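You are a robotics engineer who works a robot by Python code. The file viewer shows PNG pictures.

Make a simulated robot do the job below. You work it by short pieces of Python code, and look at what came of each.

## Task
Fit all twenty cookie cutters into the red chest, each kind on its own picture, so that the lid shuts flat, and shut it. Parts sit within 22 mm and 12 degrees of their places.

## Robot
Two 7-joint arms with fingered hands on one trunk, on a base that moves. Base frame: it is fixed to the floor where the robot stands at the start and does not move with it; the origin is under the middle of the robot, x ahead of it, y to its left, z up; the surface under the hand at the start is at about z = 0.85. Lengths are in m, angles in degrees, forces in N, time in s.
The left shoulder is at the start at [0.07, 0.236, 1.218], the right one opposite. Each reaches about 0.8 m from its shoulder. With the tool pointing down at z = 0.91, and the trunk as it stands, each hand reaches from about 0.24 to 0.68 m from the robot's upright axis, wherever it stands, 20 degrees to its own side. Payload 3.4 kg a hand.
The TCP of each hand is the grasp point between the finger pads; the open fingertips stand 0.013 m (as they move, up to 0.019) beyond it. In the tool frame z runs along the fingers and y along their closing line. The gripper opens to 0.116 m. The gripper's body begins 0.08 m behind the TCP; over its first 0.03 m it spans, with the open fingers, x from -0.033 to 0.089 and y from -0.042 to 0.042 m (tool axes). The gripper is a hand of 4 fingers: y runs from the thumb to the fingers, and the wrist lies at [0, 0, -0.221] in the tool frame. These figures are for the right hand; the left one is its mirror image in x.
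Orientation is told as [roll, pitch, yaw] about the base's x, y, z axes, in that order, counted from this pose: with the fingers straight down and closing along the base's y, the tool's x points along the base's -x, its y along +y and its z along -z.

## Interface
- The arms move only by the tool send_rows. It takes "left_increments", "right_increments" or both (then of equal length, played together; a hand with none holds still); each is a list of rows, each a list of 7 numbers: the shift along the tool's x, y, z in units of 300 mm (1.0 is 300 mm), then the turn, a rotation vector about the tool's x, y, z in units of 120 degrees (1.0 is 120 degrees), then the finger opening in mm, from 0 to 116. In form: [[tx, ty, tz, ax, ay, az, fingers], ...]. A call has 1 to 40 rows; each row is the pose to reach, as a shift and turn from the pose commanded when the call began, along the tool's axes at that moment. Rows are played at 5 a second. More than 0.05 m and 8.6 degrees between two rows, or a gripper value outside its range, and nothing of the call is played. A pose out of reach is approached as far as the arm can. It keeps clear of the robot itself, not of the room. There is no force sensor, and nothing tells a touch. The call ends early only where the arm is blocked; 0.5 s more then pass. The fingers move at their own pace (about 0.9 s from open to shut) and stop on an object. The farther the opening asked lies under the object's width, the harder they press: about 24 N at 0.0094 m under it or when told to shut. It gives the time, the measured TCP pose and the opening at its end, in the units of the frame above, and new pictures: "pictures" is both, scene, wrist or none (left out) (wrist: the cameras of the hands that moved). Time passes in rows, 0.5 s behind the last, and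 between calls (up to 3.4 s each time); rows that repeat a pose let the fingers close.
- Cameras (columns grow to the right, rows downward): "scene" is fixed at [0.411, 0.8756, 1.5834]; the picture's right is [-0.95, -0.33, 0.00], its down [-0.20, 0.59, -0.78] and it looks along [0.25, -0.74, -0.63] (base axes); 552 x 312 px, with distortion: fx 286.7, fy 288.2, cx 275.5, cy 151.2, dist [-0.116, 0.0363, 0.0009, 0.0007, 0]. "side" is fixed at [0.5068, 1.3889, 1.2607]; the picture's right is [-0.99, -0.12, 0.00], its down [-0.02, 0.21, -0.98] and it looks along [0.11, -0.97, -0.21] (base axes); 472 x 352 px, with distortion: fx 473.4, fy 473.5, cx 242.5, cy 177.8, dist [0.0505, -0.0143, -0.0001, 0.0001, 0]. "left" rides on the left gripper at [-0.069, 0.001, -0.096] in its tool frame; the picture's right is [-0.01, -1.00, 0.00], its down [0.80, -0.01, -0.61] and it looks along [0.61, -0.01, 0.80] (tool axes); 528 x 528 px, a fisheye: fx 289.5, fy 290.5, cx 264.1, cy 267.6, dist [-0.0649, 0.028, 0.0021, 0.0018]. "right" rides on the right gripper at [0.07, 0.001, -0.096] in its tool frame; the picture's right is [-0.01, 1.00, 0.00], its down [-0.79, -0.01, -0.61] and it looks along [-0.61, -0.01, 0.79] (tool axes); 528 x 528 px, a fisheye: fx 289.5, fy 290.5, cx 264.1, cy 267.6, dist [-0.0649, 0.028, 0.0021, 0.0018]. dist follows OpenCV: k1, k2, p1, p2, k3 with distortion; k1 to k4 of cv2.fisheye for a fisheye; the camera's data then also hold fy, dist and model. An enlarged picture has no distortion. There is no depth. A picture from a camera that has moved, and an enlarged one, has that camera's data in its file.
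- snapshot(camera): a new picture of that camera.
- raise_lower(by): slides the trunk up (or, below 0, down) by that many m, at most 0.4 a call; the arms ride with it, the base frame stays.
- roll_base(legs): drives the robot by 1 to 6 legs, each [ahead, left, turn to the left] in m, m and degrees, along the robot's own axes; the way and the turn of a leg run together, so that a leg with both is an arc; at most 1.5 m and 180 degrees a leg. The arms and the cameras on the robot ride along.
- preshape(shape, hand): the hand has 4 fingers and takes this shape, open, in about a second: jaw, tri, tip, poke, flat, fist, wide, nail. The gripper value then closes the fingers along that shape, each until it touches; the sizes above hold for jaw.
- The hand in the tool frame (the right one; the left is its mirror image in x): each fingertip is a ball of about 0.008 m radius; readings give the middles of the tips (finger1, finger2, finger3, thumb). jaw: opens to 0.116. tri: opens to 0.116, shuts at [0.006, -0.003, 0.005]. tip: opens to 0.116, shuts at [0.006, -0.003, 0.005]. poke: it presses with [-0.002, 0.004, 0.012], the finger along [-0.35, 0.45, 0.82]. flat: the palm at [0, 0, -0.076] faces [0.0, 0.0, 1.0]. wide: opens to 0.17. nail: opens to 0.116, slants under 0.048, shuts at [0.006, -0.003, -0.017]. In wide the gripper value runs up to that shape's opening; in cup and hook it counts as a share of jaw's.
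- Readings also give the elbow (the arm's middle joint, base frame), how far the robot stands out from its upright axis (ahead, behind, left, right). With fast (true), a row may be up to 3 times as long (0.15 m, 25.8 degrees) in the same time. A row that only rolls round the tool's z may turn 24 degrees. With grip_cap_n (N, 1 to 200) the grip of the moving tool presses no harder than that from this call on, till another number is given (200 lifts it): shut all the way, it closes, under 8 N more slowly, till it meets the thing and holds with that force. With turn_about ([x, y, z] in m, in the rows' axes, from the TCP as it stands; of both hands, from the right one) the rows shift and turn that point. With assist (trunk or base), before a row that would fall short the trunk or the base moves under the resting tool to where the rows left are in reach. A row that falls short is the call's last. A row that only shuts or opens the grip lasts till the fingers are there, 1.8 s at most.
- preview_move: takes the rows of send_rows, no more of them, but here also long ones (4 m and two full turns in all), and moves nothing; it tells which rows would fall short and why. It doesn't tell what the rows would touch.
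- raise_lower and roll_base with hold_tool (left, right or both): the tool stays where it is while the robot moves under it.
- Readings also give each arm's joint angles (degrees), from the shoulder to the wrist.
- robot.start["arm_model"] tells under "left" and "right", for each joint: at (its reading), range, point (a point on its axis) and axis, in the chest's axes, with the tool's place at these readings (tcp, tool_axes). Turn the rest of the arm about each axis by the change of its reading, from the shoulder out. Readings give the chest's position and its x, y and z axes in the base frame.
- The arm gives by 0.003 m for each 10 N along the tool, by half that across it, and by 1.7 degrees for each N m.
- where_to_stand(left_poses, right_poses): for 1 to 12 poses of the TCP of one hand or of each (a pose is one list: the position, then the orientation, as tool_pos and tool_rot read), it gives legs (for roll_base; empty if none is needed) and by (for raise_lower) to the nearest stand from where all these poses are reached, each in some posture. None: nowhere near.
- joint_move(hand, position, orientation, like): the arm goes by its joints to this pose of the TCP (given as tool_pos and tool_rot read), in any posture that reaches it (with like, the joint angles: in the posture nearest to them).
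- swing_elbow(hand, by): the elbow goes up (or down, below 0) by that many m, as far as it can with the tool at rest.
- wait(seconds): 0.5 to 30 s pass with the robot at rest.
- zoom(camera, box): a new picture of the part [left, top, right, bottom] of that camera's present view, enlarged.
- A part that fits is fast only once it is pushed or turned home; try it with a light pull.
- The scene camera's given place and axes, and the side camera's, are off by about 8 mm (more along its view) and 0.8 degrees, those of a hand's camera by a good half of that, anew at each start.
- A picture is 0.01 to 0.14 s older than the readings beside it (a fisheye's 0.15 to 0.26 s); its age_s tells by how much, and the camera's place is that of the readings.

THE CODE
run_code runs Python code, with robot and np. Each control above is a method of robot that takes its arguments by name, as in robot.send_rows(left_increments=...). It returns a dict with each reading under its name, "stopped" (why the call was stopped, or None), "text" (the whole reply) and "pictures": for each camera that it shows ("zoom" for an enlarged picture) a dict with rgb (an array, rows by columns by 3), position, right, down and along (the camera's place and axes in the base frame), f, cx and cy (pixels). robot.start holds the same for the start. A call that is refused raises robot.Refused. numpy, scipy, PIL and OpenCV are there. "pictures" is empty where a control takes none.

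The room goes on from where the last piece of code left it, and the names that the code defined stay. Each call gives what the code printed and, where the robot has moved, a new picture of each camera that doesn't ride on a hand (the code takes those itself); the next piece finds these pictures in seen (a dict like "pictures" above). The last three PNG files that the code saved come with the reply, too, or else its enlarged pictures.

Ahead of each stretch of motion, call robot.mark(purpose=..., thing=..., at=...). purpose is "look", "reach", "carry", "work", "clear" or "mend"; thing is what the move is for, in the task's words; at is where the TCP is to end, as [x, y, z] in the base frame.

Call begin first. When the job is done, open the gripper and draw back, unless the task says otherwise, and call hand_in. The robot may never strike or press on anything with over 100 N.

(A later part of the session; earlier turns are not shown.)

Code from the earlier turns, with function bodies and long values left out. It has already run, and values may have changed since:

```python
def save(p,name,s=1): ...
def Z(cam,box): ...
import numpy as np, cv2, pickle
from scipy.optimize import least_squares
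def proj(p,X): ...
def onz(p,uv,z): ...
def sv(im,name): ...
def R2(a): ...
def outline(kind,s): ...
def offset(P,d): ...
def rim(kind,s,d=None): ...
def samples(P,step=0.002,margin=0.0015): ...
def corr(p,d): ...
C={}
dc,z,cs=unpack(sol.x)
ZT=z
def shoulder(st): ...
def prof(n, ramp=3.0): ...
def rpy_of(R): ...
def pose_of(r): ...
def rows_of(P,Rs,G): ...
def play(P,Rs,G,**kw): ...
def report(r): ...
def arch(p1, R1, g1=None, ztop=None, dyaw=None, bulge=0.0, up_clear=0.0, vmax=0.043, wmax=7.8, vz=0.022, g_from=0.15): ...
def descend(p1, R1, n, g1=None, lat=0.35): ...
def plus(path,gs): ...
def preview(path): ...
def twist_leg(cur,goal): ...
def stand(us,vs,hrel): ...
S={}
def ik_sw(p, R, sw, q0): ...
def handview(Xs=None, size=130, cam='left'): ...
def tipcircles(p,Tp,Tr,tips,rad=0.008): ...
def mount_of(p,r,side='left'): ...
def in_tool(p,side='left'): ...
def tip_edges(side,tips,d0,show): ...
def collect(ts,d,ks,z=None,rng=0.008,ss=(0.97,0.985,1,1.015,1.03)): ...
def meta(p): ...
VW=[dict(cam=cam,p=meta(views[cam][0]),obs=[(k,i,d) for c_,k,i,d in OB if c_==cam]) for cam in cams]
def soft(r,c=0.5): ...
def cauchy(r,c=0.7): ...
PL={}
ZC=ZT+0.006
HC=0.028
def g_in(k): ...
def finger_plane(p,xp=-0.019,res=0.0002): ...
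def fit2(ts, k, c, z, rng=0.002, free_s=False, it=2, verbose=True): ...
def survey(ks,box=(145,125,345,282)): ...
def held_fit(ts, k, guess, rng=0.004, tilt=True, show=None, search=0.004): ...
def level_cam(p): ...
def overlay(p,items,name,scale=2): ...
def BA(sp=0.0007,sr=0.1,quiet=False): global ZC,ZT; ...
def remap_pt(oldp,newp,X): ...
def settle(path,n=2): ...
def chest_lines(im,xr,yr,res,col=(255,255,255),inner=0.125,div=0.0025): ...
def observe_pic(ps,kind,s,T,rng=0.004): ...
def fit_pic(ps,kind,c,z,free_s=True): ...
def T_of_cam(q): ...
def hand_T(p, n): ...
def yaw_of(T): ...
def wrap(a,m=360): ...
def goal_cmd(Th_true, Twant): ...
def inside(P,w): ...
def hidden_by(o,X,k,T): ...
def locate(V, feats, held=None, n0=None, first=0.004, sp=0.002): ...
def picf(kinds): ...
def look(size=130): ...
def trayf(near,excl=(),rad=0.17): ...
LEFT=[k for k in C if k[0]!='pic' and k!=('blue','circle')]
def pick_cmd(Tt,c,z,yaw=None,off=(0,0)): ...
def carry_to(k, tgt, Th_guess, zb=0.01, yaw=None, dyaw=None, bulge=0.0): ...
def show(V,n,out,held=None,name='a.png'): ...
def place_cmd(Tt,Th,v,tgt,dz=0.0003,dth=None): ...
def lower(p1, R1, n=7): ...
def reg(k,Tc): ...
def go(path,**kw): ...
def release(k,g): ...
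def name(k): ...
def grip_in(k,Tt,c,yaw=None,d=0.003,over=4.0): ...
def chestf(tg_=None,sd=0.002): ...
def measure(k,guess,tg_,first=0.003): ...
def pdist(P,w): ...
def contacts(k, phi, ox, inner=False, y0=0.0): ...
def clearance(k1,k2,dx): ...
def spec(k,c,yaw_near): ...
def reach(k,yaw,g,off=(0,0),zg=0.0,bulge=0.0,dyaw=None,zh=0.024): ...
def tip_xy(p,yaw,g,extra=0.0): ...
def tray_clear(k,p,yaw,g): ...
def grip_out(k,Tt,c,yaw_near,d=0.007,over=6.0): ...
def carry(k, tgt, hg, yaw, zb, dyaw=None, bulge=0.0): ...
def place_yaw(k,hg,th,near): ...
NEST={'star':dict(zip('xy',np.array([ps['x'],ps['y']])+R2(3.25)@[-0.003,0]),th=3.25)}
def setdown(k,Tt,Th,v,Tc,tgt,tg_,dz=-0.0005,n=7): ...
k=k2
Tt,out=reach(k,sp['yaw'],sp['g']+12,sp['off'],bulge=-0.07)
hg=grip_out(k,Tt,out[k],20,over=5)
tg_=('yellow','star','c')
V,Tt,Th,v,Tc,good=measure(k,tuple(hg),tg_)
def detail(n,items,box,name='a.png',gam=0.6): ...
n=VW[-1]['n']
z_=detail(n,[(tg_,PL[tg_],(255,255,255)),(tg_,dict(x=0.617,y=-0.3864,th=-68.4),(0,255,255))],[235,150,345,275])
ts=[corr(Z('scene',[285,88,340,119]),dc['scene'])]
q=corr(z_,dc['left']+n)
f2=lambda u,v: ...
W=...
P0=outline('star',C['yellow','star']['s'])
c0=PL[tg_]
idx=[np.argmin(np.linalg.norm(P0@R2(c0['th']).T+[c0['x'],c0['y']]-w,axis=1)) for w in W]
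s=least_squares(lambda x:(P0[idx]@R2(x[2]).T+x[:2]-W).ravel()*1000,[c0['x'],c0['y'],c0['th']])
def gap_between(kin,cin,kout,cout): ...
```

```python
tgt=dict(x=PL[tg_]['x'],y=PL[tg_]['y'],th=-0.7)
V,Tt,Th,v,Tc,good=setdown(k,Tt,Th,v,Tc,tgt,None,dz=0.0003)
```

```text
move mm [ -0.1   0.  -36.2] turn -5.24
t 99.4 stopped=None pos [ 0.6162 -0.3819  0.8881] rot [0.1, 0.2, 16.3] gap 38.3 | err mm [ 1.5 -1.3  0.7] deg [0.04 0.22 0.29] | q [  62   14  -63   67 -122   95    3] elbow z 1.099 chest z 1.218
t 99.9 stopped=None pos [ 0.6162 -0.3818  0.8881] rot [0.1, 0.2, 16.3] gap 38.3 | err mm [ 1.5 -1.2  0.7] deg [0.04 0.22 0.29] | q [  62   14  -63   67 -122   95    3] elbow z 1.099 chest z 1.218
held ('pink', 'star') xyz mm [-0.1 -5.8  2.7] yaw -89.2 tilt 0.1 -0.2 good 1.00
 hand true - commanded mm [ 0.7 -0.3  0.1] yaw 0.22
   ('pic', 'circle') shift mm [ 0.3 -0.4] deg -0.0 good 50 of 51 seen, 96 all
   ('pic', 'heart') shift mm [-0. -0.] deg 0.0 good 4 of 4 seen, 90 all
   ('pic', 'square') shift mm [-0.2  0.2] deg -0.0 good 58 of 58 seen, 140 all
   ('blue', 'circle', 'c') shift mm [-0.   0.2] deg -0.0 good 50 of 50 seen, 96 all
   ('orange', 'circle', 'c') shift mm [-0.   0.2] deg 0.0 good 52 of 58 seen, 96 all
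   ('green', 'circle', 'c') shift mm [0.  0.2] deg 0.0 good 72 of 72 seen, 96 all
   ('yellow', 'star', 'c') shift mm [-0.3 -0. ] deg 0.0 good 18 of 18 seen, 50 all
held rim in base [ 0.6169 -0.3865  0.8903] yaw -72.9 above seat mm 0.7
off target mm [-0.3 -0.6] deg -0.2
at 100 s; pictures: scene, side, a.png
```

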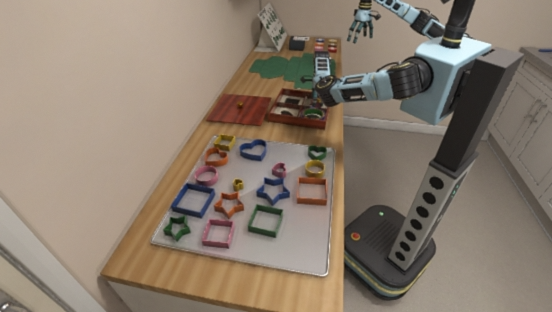

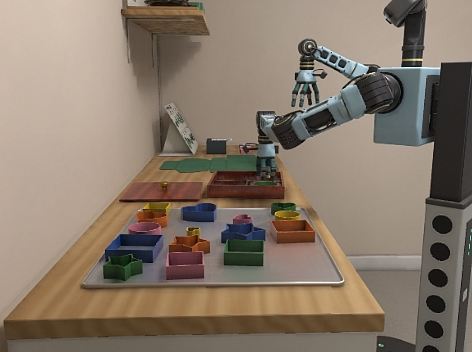

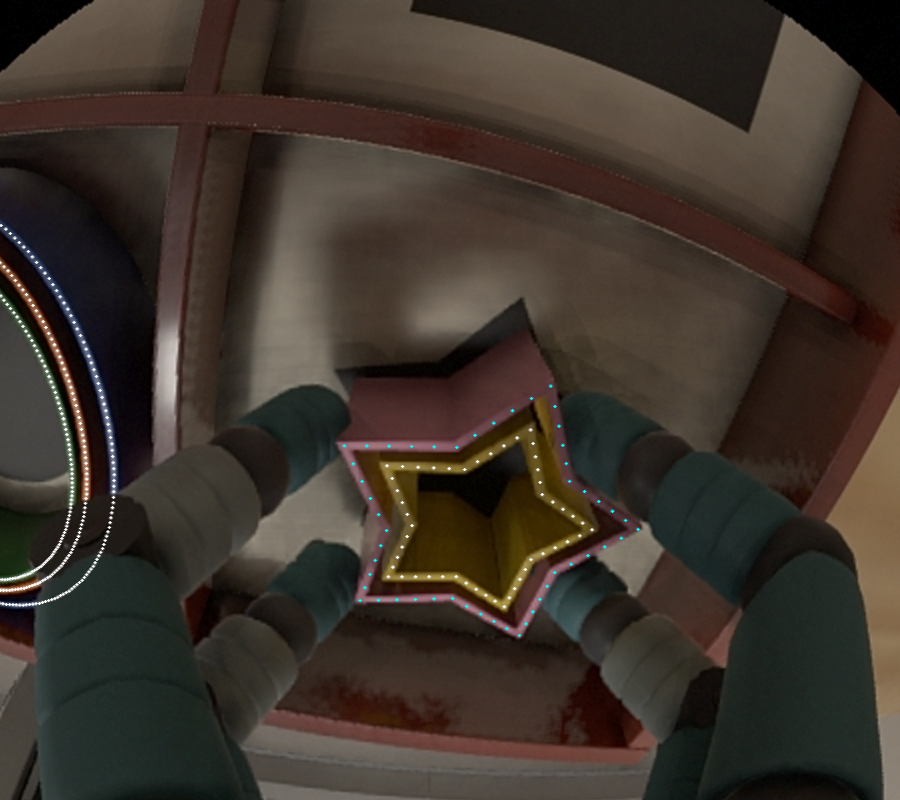

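```python
def letgo(k,Tc,gs):
    reg(k,Tc); robot.mark(purpose='clear',thing=name(k),at=[float(a) for a in S['p']+[0,0,0.04]])
    play([S['p']]*len(gs),[S['R']]*len(gs),list(gs)); V=handview(None,130)
    fs=[(f[0],f[1],f[2],0.003 if f[0][1]==k[1] and f[0][0]!='pic' else f[3]) for f in chestf(k+('c',))]
    Tt,n,out,ob=locate(V,fs,first=0.003)
    for (p,i,d) in ob:
        if p[0]!='pic' and p[1]==k[1] and len(i)>0.4*len(samples(rim(p[1],C[p[:2]]['s']))[0]): PL[p].update(out[p]); PL[p]['new']=False
    show(V,n,out,name='b.png'); c=PL[k+('c',)]; print('rests at',round(c['x'],4),round(c['y'],4),round(c['th'],1))
_reach_src=None
letgo(k,Tc,[44,53])
k=('yellow','heart'); sp=spec(k,C[k],40); print(sp)
Tt,out=reach(k,sp['yaw'],sp['g']+13,sp['off'])
```

```text
t 101.3 stopped=None pos [ 0.616  -0.3814  0.8857] rot [0.2, 0.3, 16.3] gap 52.4 | err mm [ 1.3 -0.8 -1.7] deg [0.11 0.34 0.29] | q [  62   14  -64   67 -122   95    3] elbow z 1.098 chest z 1.218
 hand true - commanded mm [ 0.8  0.4 -1.4] yaw 0.26
   ('pic', 'circle') shift mm [ 0.3 -0.4] deg -0.0 good 50 of 50 seen, 96 all
   ('pic', 'heart') shift mm [-0. -0.] deg 0.0 good 3 of 3 seen, 90 all
   ('pic', 'square') shift mm [-0.2  0.3] deg -0.0 good 57 of 57 seen, 140 all
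   ('blue', 'circle', 'c') shift mm [-0.   0.1] deg 0.0 good 46 of 46 seen, 96 all
   ('orange', 'circle', 'c') shift mm [-0.1  0.1] deg 0.0 good 46 of 52 seen, 96 all
   ('green', 'circle', 'c') shift mm [-0.1  0.1] deg 0.0 good 65 of 65 seen, 96 all
   ('yellow', 'star', 'c') shift mm [-0.2 -0. ] deg 0.2 good 50 of 50 seen, 50 all
   ('pink', 'star', 'c') shift mm [-0.5  0.3] deg -0.0 good 80 of 80 seen, 80 all
rests at 0.6164 -0.3862 -72.9
{'g': np.float64(16.699999999995775), 'yaw': np.float64(51.3675906044443), 'off': array([-0.0044136 ,  0.00352742]), 'phi': 90, 'mid': np.float64(0.005650000000000162)}
t 107.1 stopped=None pos [0.7578 0.2599 0.9064] rot [0.0, -0.1, 51.3] gap 29.4 | err mm [-1.7  1.1 -1. ] deg [ 0.08 -0.06 -0.07] | q [ 29  90 -47  58 -80  74 -40] elbow z 1.208 chest z 1.219
t 107.6 stopped=None pos [0.759  0.2596 0.9073] rot [0.0, -0.1, 51.3] gap 29.4 | err mm [-0.5  0.8 -0.1] deg [ 0.08 -0.06 -0.07] | q [ 29  90 -47  58 -80  74 -40] elbow z 1.208 chest z 1.219
 hand true - commanded mm [-1.2 -0.3  0. ] yaw -0.09
   ('blue', 'square') shift mm [-0.  0.] deg 0.1 good 39 of 39 seen, 204 all
   ('pink', 'circle') shift mm [0.2 0.1] deg 0.0 good 78 of 78 seen, 96 all
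   ('orange', 'star') shift mm [ 0.1 -0.2] deg 0.2 good 140 of 140 seen, 140 all
   ('yellow', 'heart') shift mm [ 0.1 -0.2] deg 0.1 good 33 of 33 seen, 34 all
   ('blue', 'star') shift mm [-0.   0.1] deg -0.1 good 52 of 52 seen, 170 all
   ('pink', 'heart') shift mm [-0.2  0.1] deg 0.1 good 61 of 64 seen, 64 all
[[-0.0189, 0.0231, 0.0056], [0.019, 0.0225, 0.0042], [0.0192, -0.0227, 0.0051], [-0.0179, -0.0227, 0.0043]]
at 108 s; pictures: scene, side, b.png, a.png
```

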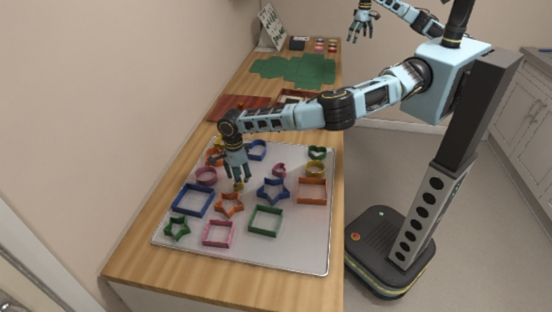

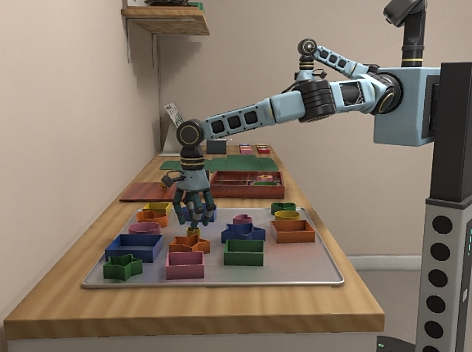

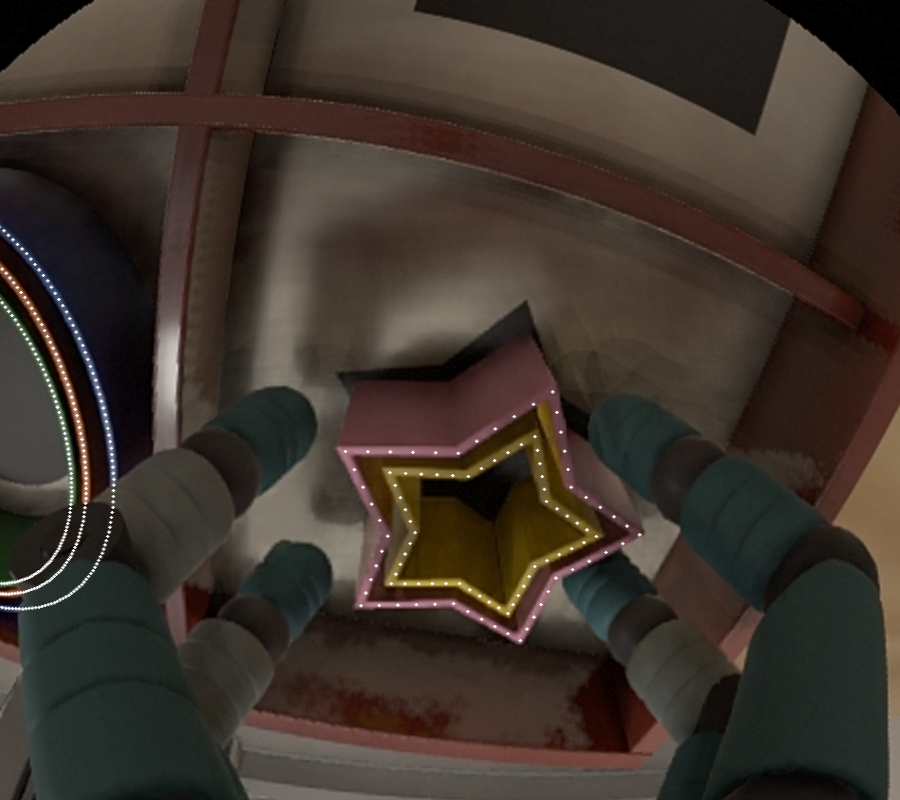

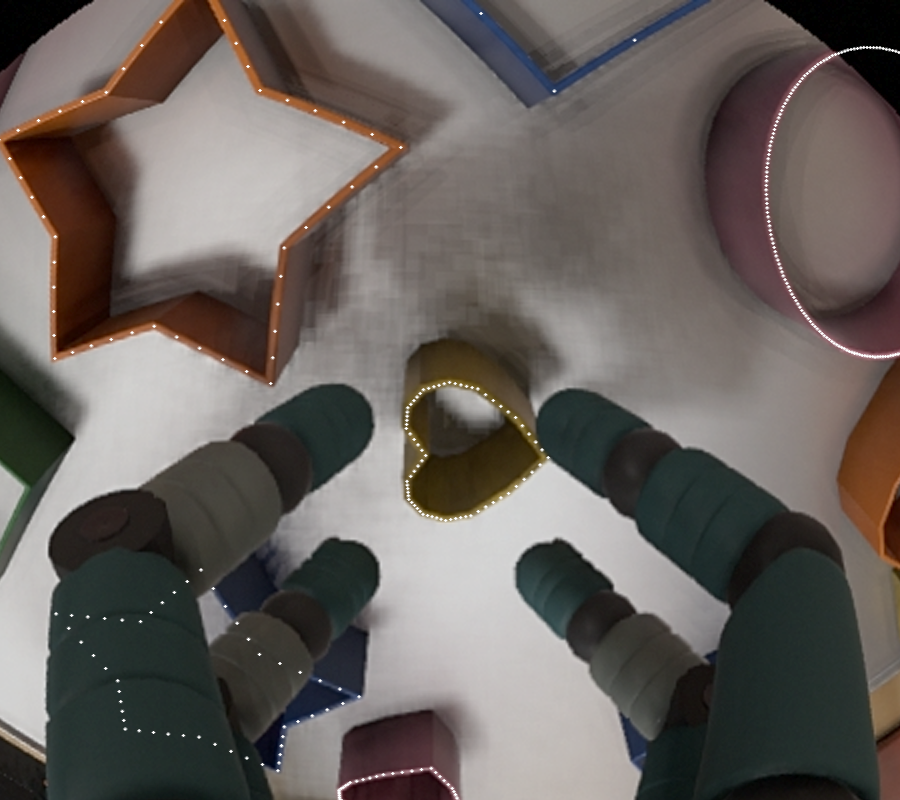

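```python
def grip_out(k,Tt,c,yaw_near,d=0.007,over=5.0):
    sp=spec(k,c,yaw_near); p1,R1=pick_cmd(Tt,c,ZT+0.005-d,sp['yaw'],sp['off'])
    cl=tray_clear(k,p1,sp['yaw'],S['g']); print('room to neighbours',cl); assert cl[0]>1.5
    r=play(*plus(descend(p1,R1,4),[sp['g']-over])); print('expected',round(sp['g'],1),r['left_fingertips'])
    LEFT.remove(k); assert S['g']+0.8<r['left_finger_gap']*1000<sp['g']+3
    return np.array([0,-sp['mid'],d-0.005,sp['phi']])
ph=C['pic','heart']; NEST['heart']=dict(zip('xy',np.array([ph['x'],ph['y']])+R2(3.25)@[-0.002,0]),th=3.25)
hg=grip_out(k,Tt,out[k],50,over=6)
carry(k,NEST['heart'],hg,place_yaw(k,hg,3.25,-60),0.036)
V,Tt,Th,v,Tc,good=measure(k,tuple(hg),None)
```

```text
room to neighbours (np.float64(4.3), ('orange', 'star'))
t 110.0 stopped=None pos [0.7605 0.2606 0.8805] rot [0.1, -0.1, 51.7] gap 15.4 | err mm [-0.3  1.7 -0.9] deg [0.14 0.02 0.17] | q [ 28  86 -47  54 -82  72 -41] elbow z 1.192 chest z 1.219
expected 16.7 [[-0.0192, 0.0111, 0.0023], [0.0188, 0.0101, 0.0031], [0.0186, -0.0118, 0.0035], [-0.0193, -0.0122, 0.0027]]
t 117.1 stopped=None pos [ 0.7402 -0.2517  0.9246] rot [0.2, -0.1, -86.6] gap 14.1 | err mm [ 0.2 -0.3  1. ] deg [-0.09 -0.21  0.15] | q [  65   32  -58   65 -117   96 -119] elbow z 1.129 chest z 1.217
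t 117.6 stopped=None pos [ 0.7401 -0.2518  0.9247] rot [0.2, -0.1, -86.6] gap 14.2 | err mm [ 0.1 -0.4  1.1] deg [-0.09 -0.21  0.15] | q [  65   32  -58   65 -117   96 -119] elbow z 1.129 chest z 1.217
held ('yellow', 'heart') xyz mm [-0.4 -9.1  3.5] yaw 90.7 tilt 1.7 0.4 good 0.71
 hand true - commanded mm [-0.8 -0.4 -0. ] yaw -0.00
   ('pic', 'circle') shift mm [0.4 0.1] deg -0.0 good 35 of 39 seen, 96 all
   ('pic', 'heart') shift mm [ 0.1 -0. ] deg -0.0 good 57 of 59 seen, 90 all
   ('pic', 'square') shift mm [-0.1  0.3] deg -0.1 good 89 of 89 seen, 140 all
   ('blue', 'circle', 'c') shift mm [-0.3 -0.2] deg 0.0 good 62 of 62 seen, 96 all
   ('orange', 'circle', 'c') shift mm [-0.3 -0.3] deg -0.0 good 44 of 63 seen, 96 all
   ('green', 'circle', 'c') shift mm [-0.1 -0.4] deg -0.0 good 67 of 71 seen, 96 all
   ('yellow', 'star', 'c') shift mm [-0. -0.] deg 0.0 good 7 of 7 seen, 50 all
   ('pink', 'star', 'c') shift mm [-0.2  0. ] deg 0.0 good 16 of 17 seen, 80 all
held rim in base [ 0.7301 -0.252   0.927 ] yaw 3.9 above seat mm 37.5
at 118 s; pictures: scene, side, a.png
```

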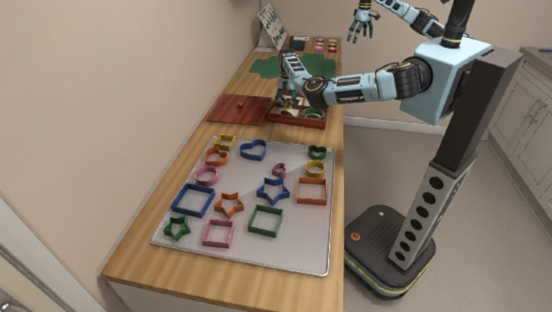

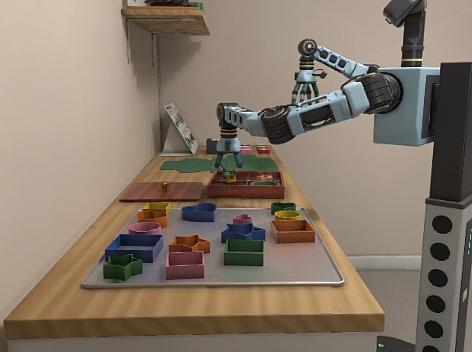

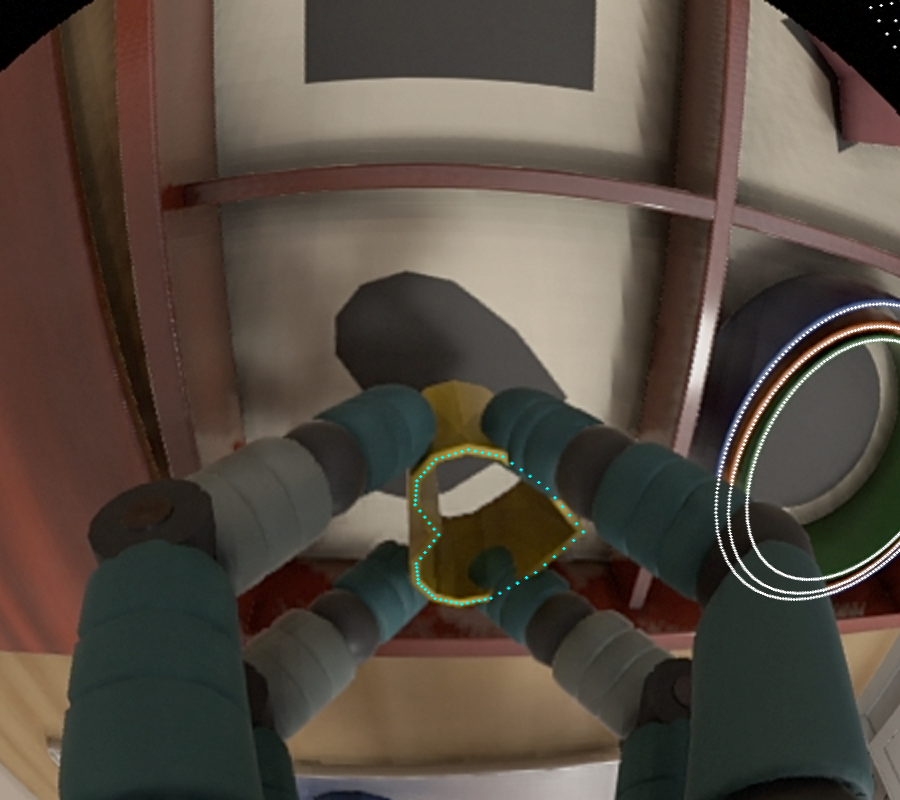

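```python
V,Tt,Th,v,Tc,good=setdown(k,Tt,Th,v,Tc,NEST['heart'],None,dz=0.0003,n=6)
assert abs(Tc[2,3]-ZC)<0.0025
letgo(k,Tc,[17,23,34]); print(NEST['heart'])
```

```text
move mm [  3.8   0.  -37.2] turn -0.66
t 119.5 stopped=None pos [ 0.7428 -0.2511  0.8878] rot [0.1, -0.1, -87.2] gap 13.9 | err mm [-1.   0.3  1.5] deg [-0.1  -0.1   0.21] | q [  62   31  -59   61 -118   91 -122] elbow z 1.118 chest z 1.217
t 120.0 stopped=None pos [ 0.7428 -0.2511  0.8878] rot [0.0, -0.1, -87.2] gap 14.7 | err mm [-1.   0.3  1.5] deg [-0.1  -0.    0.21] | q [  62   31  -59   61 -118   91 -122] elbow z 1.118 chest z 1.217
held ('yellow', 'heart') xyz mm [-0.1 -8.8  4.2] yaw 90.2 tilt 1.2 0.3 good 0.71
 hand true - commanded mm [-1.5  0.1 -0.2] yaw 0.15
   ('pic', 'circle') shift mm [ 0.5 -0.2] deg -0.0 good 28 of 36 seen, 96 all
   ('pic', 'heart') shift mm [ 0.  -0.1] deg -0.0 good 38 of 45 seen, 90 all
   ('pic', 'square') shift mm [-0.1  0.2] deg -0.1 good 69 of 69 seen, 140 all
   ('blue', 'circle', 'c') shift mm [-0.3 -0. ] deg -0.0 good 35 of 47 seen, 96 all
   ('orange', 'circle', 'c') shift mm [-0.3 -0.1] deg 0.0 good 35 of 50 seen, 96 all
   ('green', 'circle', 'c') shift mm [-0.4  0.2] deg 0.0 good 52 of 54 seen, 96 all
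   ('yellow', 'star', 'c') shift mm [0. 0.] deg 0.0 good 0 of 0 seen, 50 all
   ('pink', 'star', 'c') shift mm [0. 0.] deg 0.0 good 0 of 0 seen, 80 all
held rim in base [ 0.7336 -0.2516  0.8903] yaw 3.0 above seat mm 0.7
off target mm [-0.8  0.1] deg -0.3
t 121.5 stopped=None pos [ 0.743  -0.251   0.8874] rot [0.1, -0.1, -87.2] gap 34.0 | err mm [-0.8  0.4  1.1] deg [-0.1  -0.1   0.21] | q [  62   31  -59   61 -118   91 -122] elbow z 1.118 chest z 1.217
 hand true - commanded mm [-1.4  0.2 -0.4] yaw 0.13
   ('pic', 'circle') shift mm [ 0.4 -0.2] deg 0.0 good 23 of 29 seen, 96 all
   ('pic', 'square') shift mm [-0.1  0.2] deg -0.1 good 69 of 69 seen, 140 all
   ('blue', 'circle', 'c') shift mm [-0.2 -0. ] deg -0.0 good 34 of 43 seen, 96 all
   ('orange', 'circle', 'c') shift mm [-0.2 -0. ] deg 0.0 good 32 of 45 seen, 96 all
   ('green', 'circle', 'c') shift mm [-0.3 -0. ] deg -0.0 good 42 of 45 seen, 96 all
   ('yellow', 'star', 'c') shift mm [0. 0.] deg 0.0 good 0 of 0 seen, 50 all
   ('pink', 'star', 'c') shift mm [0. 0.] deg 0.0 good 0 of 0 seen, 80 all
   ('yellow', 'heart', 'c') shift mm [0.4 0.2] deg 0.6 good 34 of 34 seen, 34 all
rests at 0.734 -0.2514 3.6
{'x': np.float64(0.734378189138785), 'y': np.float64(-0.25171879029732414), 'th': 3.25}
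at 122 s; pictures: scene, side, a.png, b.png
```

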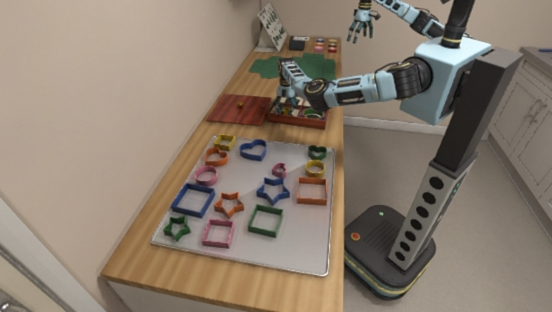

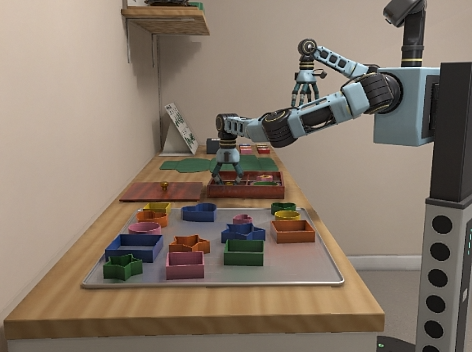

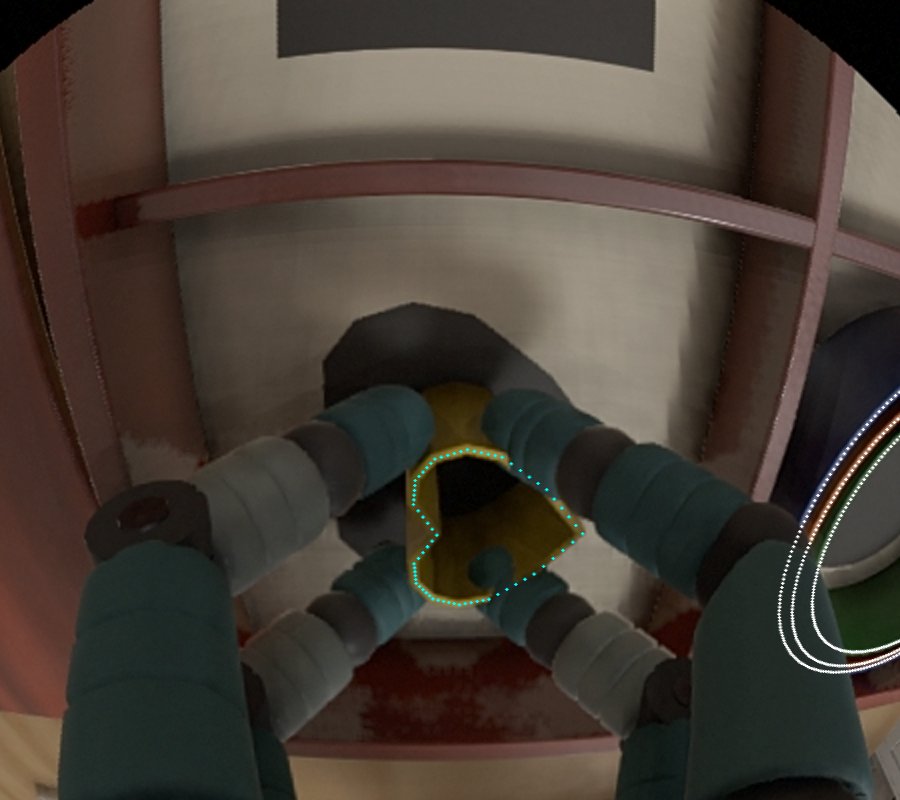

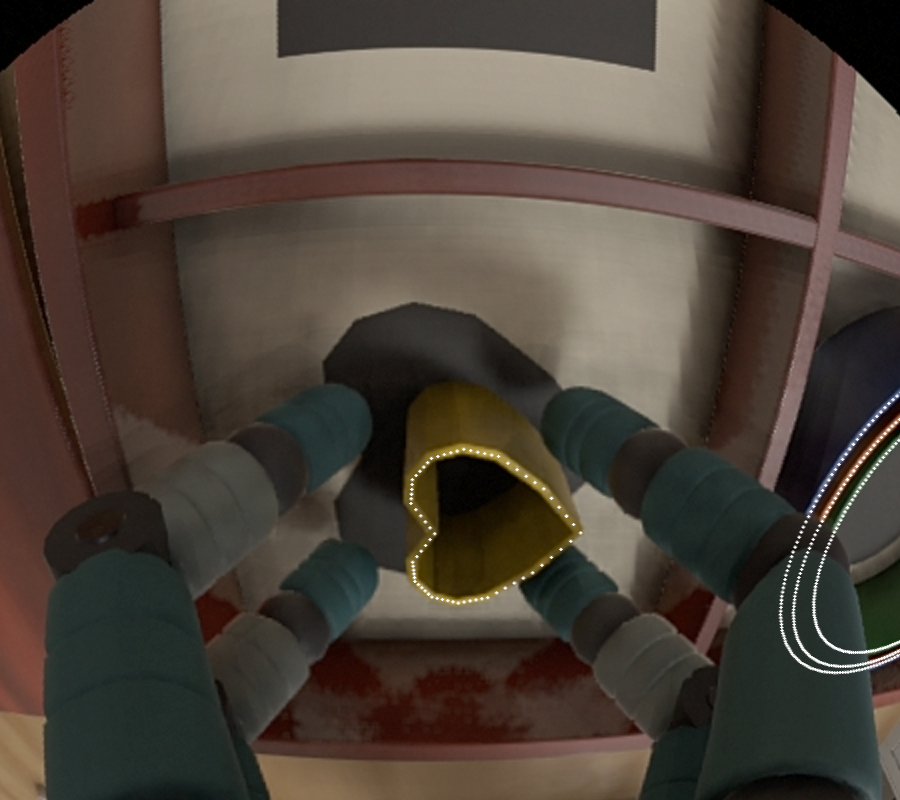

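```python
k=('pink','heart'); sp=spec(k,C[k],-62); print(sp)
Tt,out=reach(k,sp['yaw'],sp['g']+12,sp['off'])
import shutil; shutil.copy('a.png','b.png')
assert np.hypot(out[k]['x']-C[k]['x'],out[k]['y']-C[k]['y'])<0.002
hg=grip_out(k,Tt,out[k],-62)
tg_=('yellow','heart','c')
def heart_around(c): 
    xy=np.array([c['x'],c['y']])+R2(c['th'])@[0.0006,0]; return dict(x=xy[0],y=xy[1],th=3.25+0.5*wrap(c['th']-3.25))
carry(k,heart_around(PL[tg_]),hg,place_yaw(k,hg,3.25,60),0.036)
V,Tt,Th,v,Tc,good=measure(k,tuple(hg),None)
```

```text
{'g': np.float64(38.099999999996385), 'yaw': np.float64(-61.58914804226015), 'off': array([-0.00576111, -0.00311643]), 'phi': -90, 'mid': np.float64(-0.006550000000000188)}
t 125.8 stopped=None pos [0.6433 0.1388 0.9071] rot [0.1, -0.2, -61.7] gap 49.6 | err mm [ 0.1  0.8 -0.3] deg [-0.13 -0.18 -0.11] | q [  35  112  -66  109  -80   57 -120] elbow z 1.292 chest z 1.218
t 126.3 stopped=None pos [0.6434 0.1387 0.9072] rot [0.1, -0.2, -61.7] gap 49.6 | err mm [ 0.2  0.7 -0.2] deg [-0.13 -0.18 -0.11] | q [  35  112  -66  109  -80   57 -120] elbow z 1.292 chest z 1.218
 hand true - commanded mm [ 0.1 -0.5  0.4] yaw -0.05
   ('blue', 'heart') shift mm [ 0.2 -0.1] deg -0.1 good 51 of 51 seen, 148 all
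   ('blue', 'star') shift mm [0.2 0.4] deg -0.1 good 91 of 95 seen, 170 all
   ('pink', 'heart') shift mm [-0.1  0.3] deg -0.1 good 62 of 63 seen, 64 all
   ('orange', 'square') shift mm [-0.2 -0.3] deg -0.3 good 70 of 86 seen, 184 all
   ('yellow', 'circle') shift mm [-0.3  0. ] deg -0.0 good 49 of 51 seen, 96 all
[[-0.0193, 0.0331, 0.0039], [0.0189, 0.0336, 0.004], [0.019, -0.0322, 0.0038], [-0.0188, -0.0337, 0.0037]]
room to neighbours (np.float64(24.1), ('blue', 'star'))
t 128.9 stopped=None pos [0.6421 0.1388 0.8818] rot [0.1, -0.2, -61.7] gap 36.0 | err mm [-0.8 -0.1  0.8] deg [-0.13 -0.18 -0.08] | q [  33  109  -67  107  -83   54 -120] elbow z 1.279 chest z 1.218
expected 38.1 [[-0.0192, 0.0243, 0.0041], [0.0183, 0.0239, 0.004], [0.0187, -0.0251, 0.004], [-0.0197, -0.0234, 0.0043]]
t 136.1 stopped=None pos [ 0.7412 -0.2509  0.9232] rot [0.2, 0.2, 93.1] gap 35.3 | err mm [ 0.1  0.1 -0.4] deg [-0.21  0.19 -0.15] | q [  60   29  -48   64 -125  100   58] elbow z 1.110 chest z 1.217
t 136.6 stopped=None pos [ 0.7413 -0.2511  0.9236] rot [0.2, 0.2, 93.1] gap 35.3 | err mm [ 0.2 -0.1  0. ] deg [-0.21  0.19 -0.15] | q [  60   29  -48   64 -125  100   58] elbow z 1.110 chest z 1.217
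held ('pink', 'heart') xyz mm [-0.4  6.8  2.1] yaw -89.0 tilt -0.1 0.1 good 1.00
 hand true - commanded mm [-0.8  0.9  0.2] yaw -0.11
   ('pic', 'circle') shift mm [0.2 0.3] deg 0.0 good 41 of 42 seen, 96 all
   ('pic', 'square') shift mm [-0.2  0.4] deg -0.2 good 78 of 102 seen, 140 all
   ('blue', 'circle', 'c') shift mm [-0.  -0.4] deg -0.0 good 64 of 68 seen, 96 all
   ('orange', 'circle', 'c') shift mm [ 0.  -0.5] deg 0.0 good 48 of 71 seen, 96 all
   ('green', 'circle', 'c') shift mm [-0.  -0.4] deg 0.0 good 72 of 77 seen, 96 all
   ('yellow', 'star', 'c') shift mm [0. 0.] deg 0.0 good 0 of 0 seen, 50 all
   ('pink', 'star', 'c') shift mm [0. 0.] deg 0.0 good 0 of 0 seen, 80 all
   ('yellow', 'heart', 'c') shift mm [ 0.1 -0.3] deg -0.1 good 5 of 18 seen, 34 all
held rim in base [ 0.7336 -0.2509  0.9258] yaw 4.1 above seat mm 36.3
at 137 s; pictures: scene, side, b.png, a.png
```

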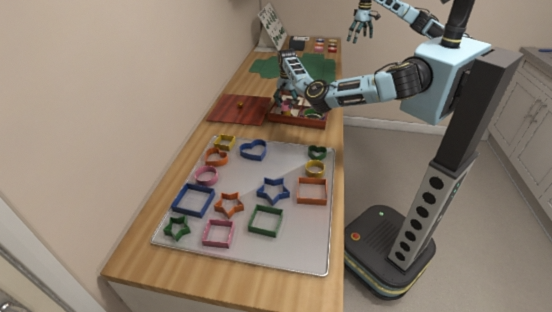

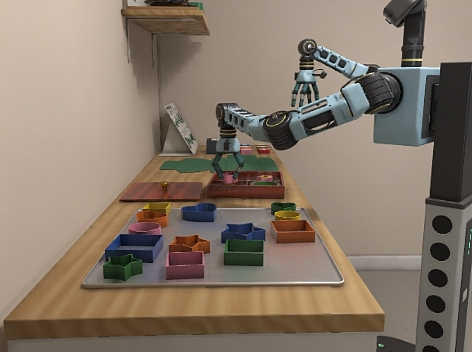

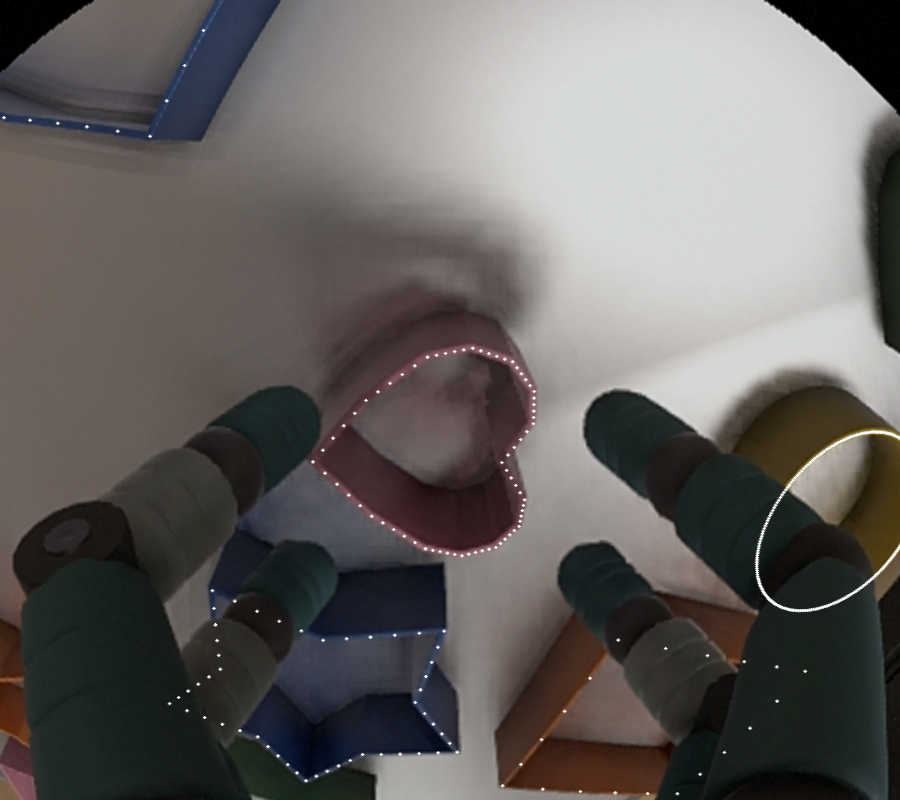

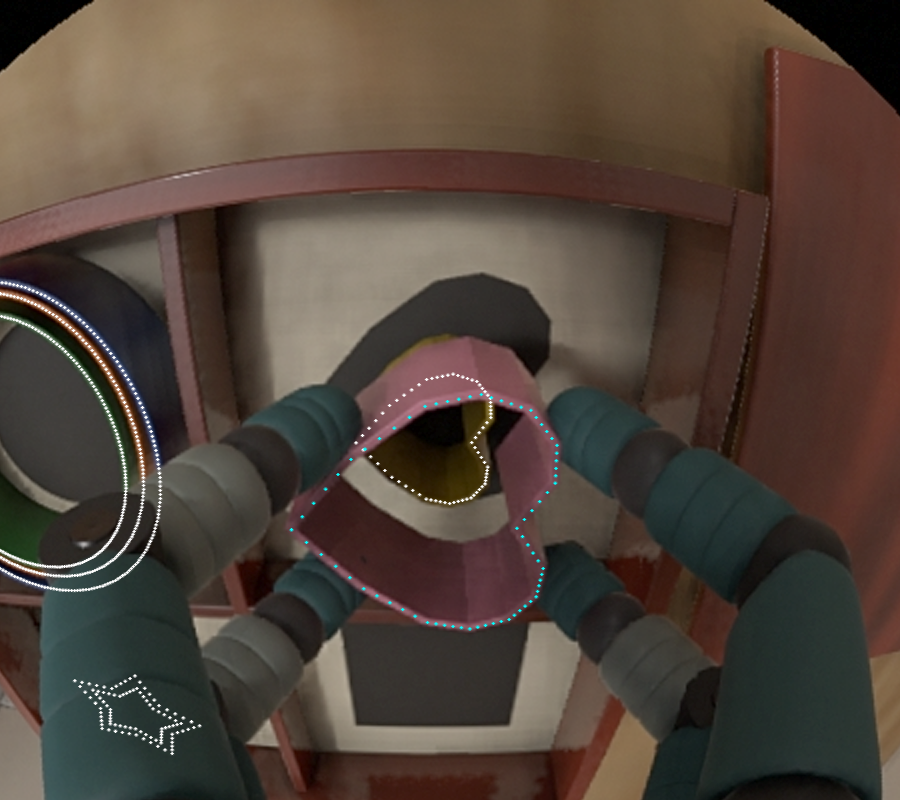

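```python
PL[tg_].update(x=0.7340,y=-0.2514,th=3.6)
def measure(k,guess,tg_=None,first=0.003):
    V=look(); Th,v,good=held_fit(V,k,guess)
    Tt,n,out,ob=locate(V,chestf(tg_),held=(k,Th),first=first)
    VW.append(dict(cam='left',p=meta(V[0]),obs=[o for o in ob if len(o[1])>15 and (o[0][0]=='pic' or o[0][1]!=k[1])],n=n)); show(V,n,out,(k,Th))
    Tc=Tt@Th; print('held rim in base',Tc[:3,3].round(4),'yaw %.1f'%yaw_of(Tc),'above seat mm %.1f'%((Tc[2,3]-ZC)*1000))
    return V,Tt,Th,v,Tc,good
def chestf(tg_=None,sd=0.002):
    has=lambda col,kk:(col,kk,'c') in PL
    f=picf([kk for kk in ('circle','star','heart','square') if not {'circle':has('yellow',kk),'square':has('pink',kk),'star':has('pink',kk),'heart':has('green',kk)}[kk]])
    return f+[(p,PL[p],ZC,sd if p==tg_ or PL[p].get('new',True) else 0.0003) for p in PL if p[-1]=='c']
_loc=locate
import io,contextlib
def locate(*a,**kw):
    buf=io.StringIO()
    with contextlib.redirect_stdout(buf): o=_loc(*a,**kw)
    L_=buf.getvalue().splitlines(); print(L_[0])
    print('   '+'; '.join(l.strip().replace("shift mm ","").replace("'","").replace(' seen','') for l in L_[1:] if ' of 0 ' not in l)); return o
V,Tt,Th,v,Tc,good=setdown(k,Tt,Th,v,Tc,heart_around(PL[tg_]),None,dz=0.0003)
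assert abs(Tc[2,3]-ZC)<0.0025
letgo(k,Tc,[41,52])
k=('green','heart'); sp=spec(k,C[k],10); print(sp)
Tt,out=reach(k,sp['yaw'],sp['g']+12,sp['off'])
```

```text
move mm [  1.   -0.6 -36. ] turn -0.72
t 138.4 stopped=None pos [ 0.7423 -0.2522  0.8884] rot [0.3, -0.1, 92.5] gap 35.3 | err mm [ 0.2 -0.7  0.8] deg [ 0.09  0.3  -0.03] | q [  58   28  -49   60 -126   95   56] elbow z 1.099 chest z 1.217
t 138.9 stopped=None pos [ 0.7422 -0.2522  0.8884] rot [0.3, -0.1, 92.5] gap 35.3 | err mm [ 0.1 -0.7  0.8] deg [ 0.09  0.3  -0.03] | q [  58   28  -49   60 -126   95   56] elbow z 1.099 chest z 1.217
held ('pink', 'heart') xyz mm [-0.5  6.8  2.1] yaw -89.0 tilt -0.2 -0.2 good 1.00
 hand true - commanded mm [-0.  -0.1  0.5] yaw 0.15
   (pic, circle) [0.2 0.3] deg 0.0 good 29 of 44, 96 all; (pic, heart) [0.  0.2] deg 0.0 good 33 of 35, 90 all; (pic, square) [-0.3  0.3] deg -0.1 good 83 of 93, 140 all; (blue, circle, c) [-0.1 -0.4] deg -0.0 good 45 of 54, 96 all; (orange, circle, c) [-0.1 -0.3] deg -0.0 good 40 of 49, 96 all; (green, circle, c) [-0.1 -0.5] deg -0.0 good 52 of 57, 96 all; (yellow, heart, c) [ 0.3 -0.6] deg -0.1 good 12 of 13, 34 all
held rim in base [ 0.7353 -0.2524  0.8902] yaw 3.7 above seat mm 0.6
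off target mm [ 0.7 -1. ] deg 0.3
t 140.3 stopped=None pos [ 0.7422 -0.2522  0.8883] rot [0.3, -0.1, 92.5] gap 51.5 | err mm [ 0.1 -0.7  0.7] deg [ 0.09  0.3  -0.03] | q [  58   28  -49   60 -126   95   56] elbow z 1.099 chest z 1.217
 hand true - commanded mm [ 0.1 -0.3  0.3] yaw 0.10
   (pic, circle) [0.3 0.3] deg 0.0 good 33 of 38, 96 all; (pic, heart) [0.1 0. ] deg -0.0 good 38 of 38, 90 all; (pic, square) [-0.3  0.3] deg -0.1 good 75 of 92, 140 all; (blue, circle, c) [-0.  -0.5] deg 0.0 good 43 of 52, 96 all; (orange, circle, c) [-0.  -0.4] deg -0.0 good 42 of 45, 96 all; (green, circle, c) [-0.  -0.6] deg -0.0 good 53 of 53, 96 all; (yellow, heart, c) [ 0.2 -1.4] deg -0.2 good 34 of 34, 34 all; (pink, heart, c) [ 0.5 -0.6] deg -0.1 good 64 of 64, 64 all
rests at 0.7358 -0.253 3.6
{'g': np.float64(55.49999999999689), 'yaw': np.float64(5.4708869156903575), 'off': array([ 0.00063401, -0.00661971]), 'phi': -90, 'mid': np.float64(-0.0066500000000001905)}
t 144.6 stopped=None pos [ 0.537  -0.0024  0.9095] rot [-0.4, 0.0, 5.4] gap 66.2 | err mm [0.8 2.  2.1] deg [-0.4  -0.04 -0.07] | q [ 24 108 -52 139 -99  60 -12] elbow z 1.284 chest z 1.217
t 145.1 stopped=None pos [ 0.5371 -0.0026  0.9095] rot [-0.4, 0.0, 5.5] gap 66.2 | err mm [0.9 1.8 2.1] deg [-0.4  -0.04  0.03] | q [ 24 108 -52 139 -99  60 -12] elbow z 1.284 chest z 1.217
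 hand true - commanded mm [0.1 0.4 1. ] yaw 0.00
   (yellow, circle) [ 0. -0.] deg -0.0 good 50 of 50, 96 all; (green, heart) [0.  0.3] deg -0.1 good 92 of 92, 92 all
[[-0.0185, 0.0411, 0.0039], [0.0189, 0.0403, 0.0046], [0.0184, -0.0418, 0.0035], [-0.0199, -0.0417, 0.0042]]
at 145 s; pictures: scene, side, b.png, a.png
```

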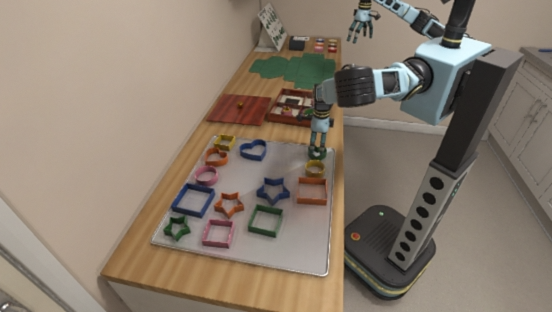

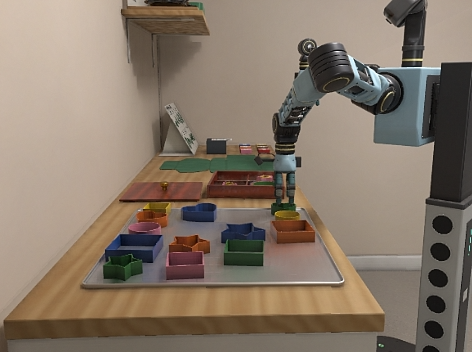

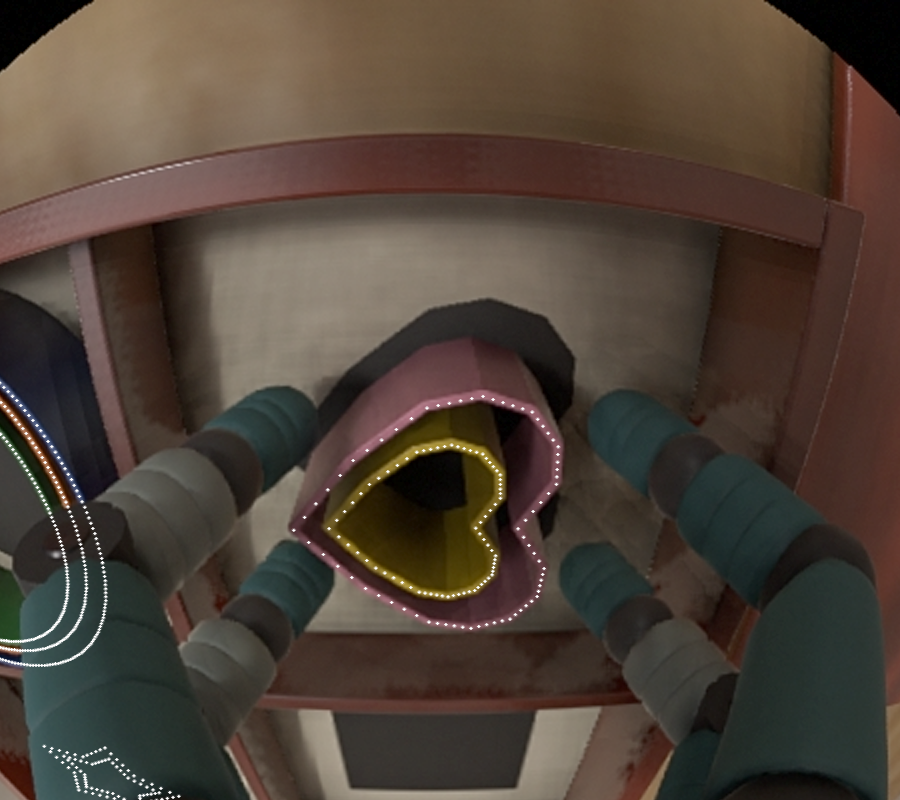

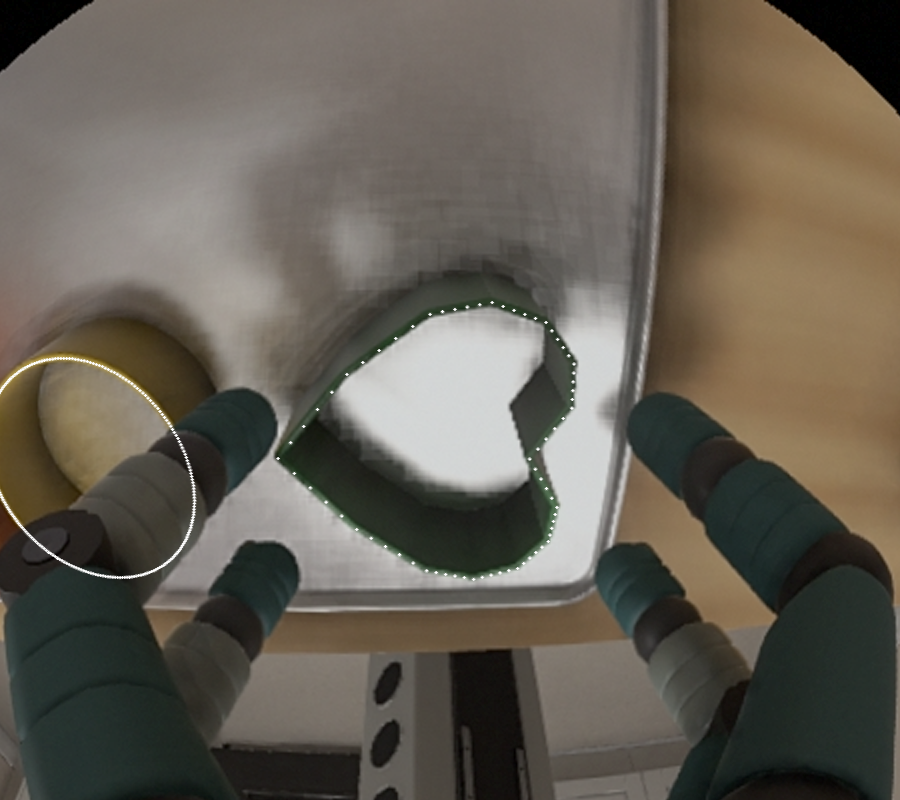

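```python
ZC+=0.0007; HC=0.0287
for kk in (('yellow','heart','c'),('pink','heart','c')): PL[kk]['y']+=0.0005
hg=grip_out(k,Tt,out[k],5)
tg_=('pink','heart','c')
def heart_around(c,pull=0.0007):
    xy=np.array([c['x'],c['y']])+R2(c['th'])@[0.0006,0]; ph=C['pic','heart']; e=np.array([ph['x'],ph['y']])+R2(3.25)@[-0.001,0]-xy
    xy=xy+e*min(1,pull/np.linalg.norm(e)); return dict(x=xy[0],y=xy[1],th=3.25+0.5*wrap(c['th']-3.25))
carry(k,heart_around(PL[tg_]),hg,place_yaw(k,hg,3.25,60),0.036)
V,Tt,Th,v,Tc,good=measure(k,tuple(hg))
```

```text
room to neighbours (np.float64(10.5), ('yellow', 'circle'))
t 147.7 stopped=None pos [ 0.5352 -0.004   0.88  ] rot [-0.4, 0.0, 5.5] gap 51.8 | err mm [-0.9  0.5 -0.4] deg [-0.4  -0.04  0.11] | q [  21  104  -54  137 -105   59  -10] elbow z 1.265 chest z 1.217
expected 55.5 [[-0.0186, 0.0347, 0.0038], [0.0192, 0.034, 0.0036], [0.0197, -0.0335, 0.0038], [-0.0185, -0.0343, 0.0049]]
t 152.3 stopped=None pos [ 0.7437 -0.2513  0.9234] rot [0.0, 0.0, 93.1] gap 52.2 | err mm [ 1.3  0.3 -0.9] deg [ 0.    0.   -0.15] | q [  60   28  -46   64 -126  100   57] elbow z 1.108 chest z 1.217
t 152.8 stopped=None pos [ 0.7437 -0.2512  0.9232] rot [0.0, 0.0, 93.1] gap 52.2 | err mm [ 1.3  0.4 -1.1] deg [ 0.    0.   -0.15] | q [  60   28  -46   64 -126  100   57] elbow z 1.108 chest z 1.217
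held ('green', 'heart') xyz mm [-0.1  6.7  3.6] yaw -90.0 tilt 0.3 -0.2 good 0.99
 hand true - commanded mm [0.3 0.4 0.2] yaw -0.08
   (pic, circle) [-0.3  0.1] deg -0.0 good 41 of 47, 96 all; (pic, heart) [0.1 0. ] deg 0.0 good 38 of 38, 90 all; (pic, square) [-0.2  0.3] deg -0.1 good 85 of 94, 140 all; (blue, circle, c) [ 0.2 -0.2] deg -0.0 good 63 of 63, 96 all; (orange, circle, c) [ 0.2 -0.2] deg 0.0 good 47 of 66, 96 all; (green, circle, c) [ 0.2 -0.2] deg -0.0 good 70 of 70, 96 all; (yellow, heart, c) [ 0.1 -0.1] deg -0.0 good 27 of 27, 34 all; (pink, heart, c) [ 0.1 -0.2] deg -0.0 good 39 of 39, 64 all
held rim in base [ 0.736  -0.2517  0.928 ] yaw 3.2 above seat mm 37.8
at 153 s; pictures: scene, side, a.png
```

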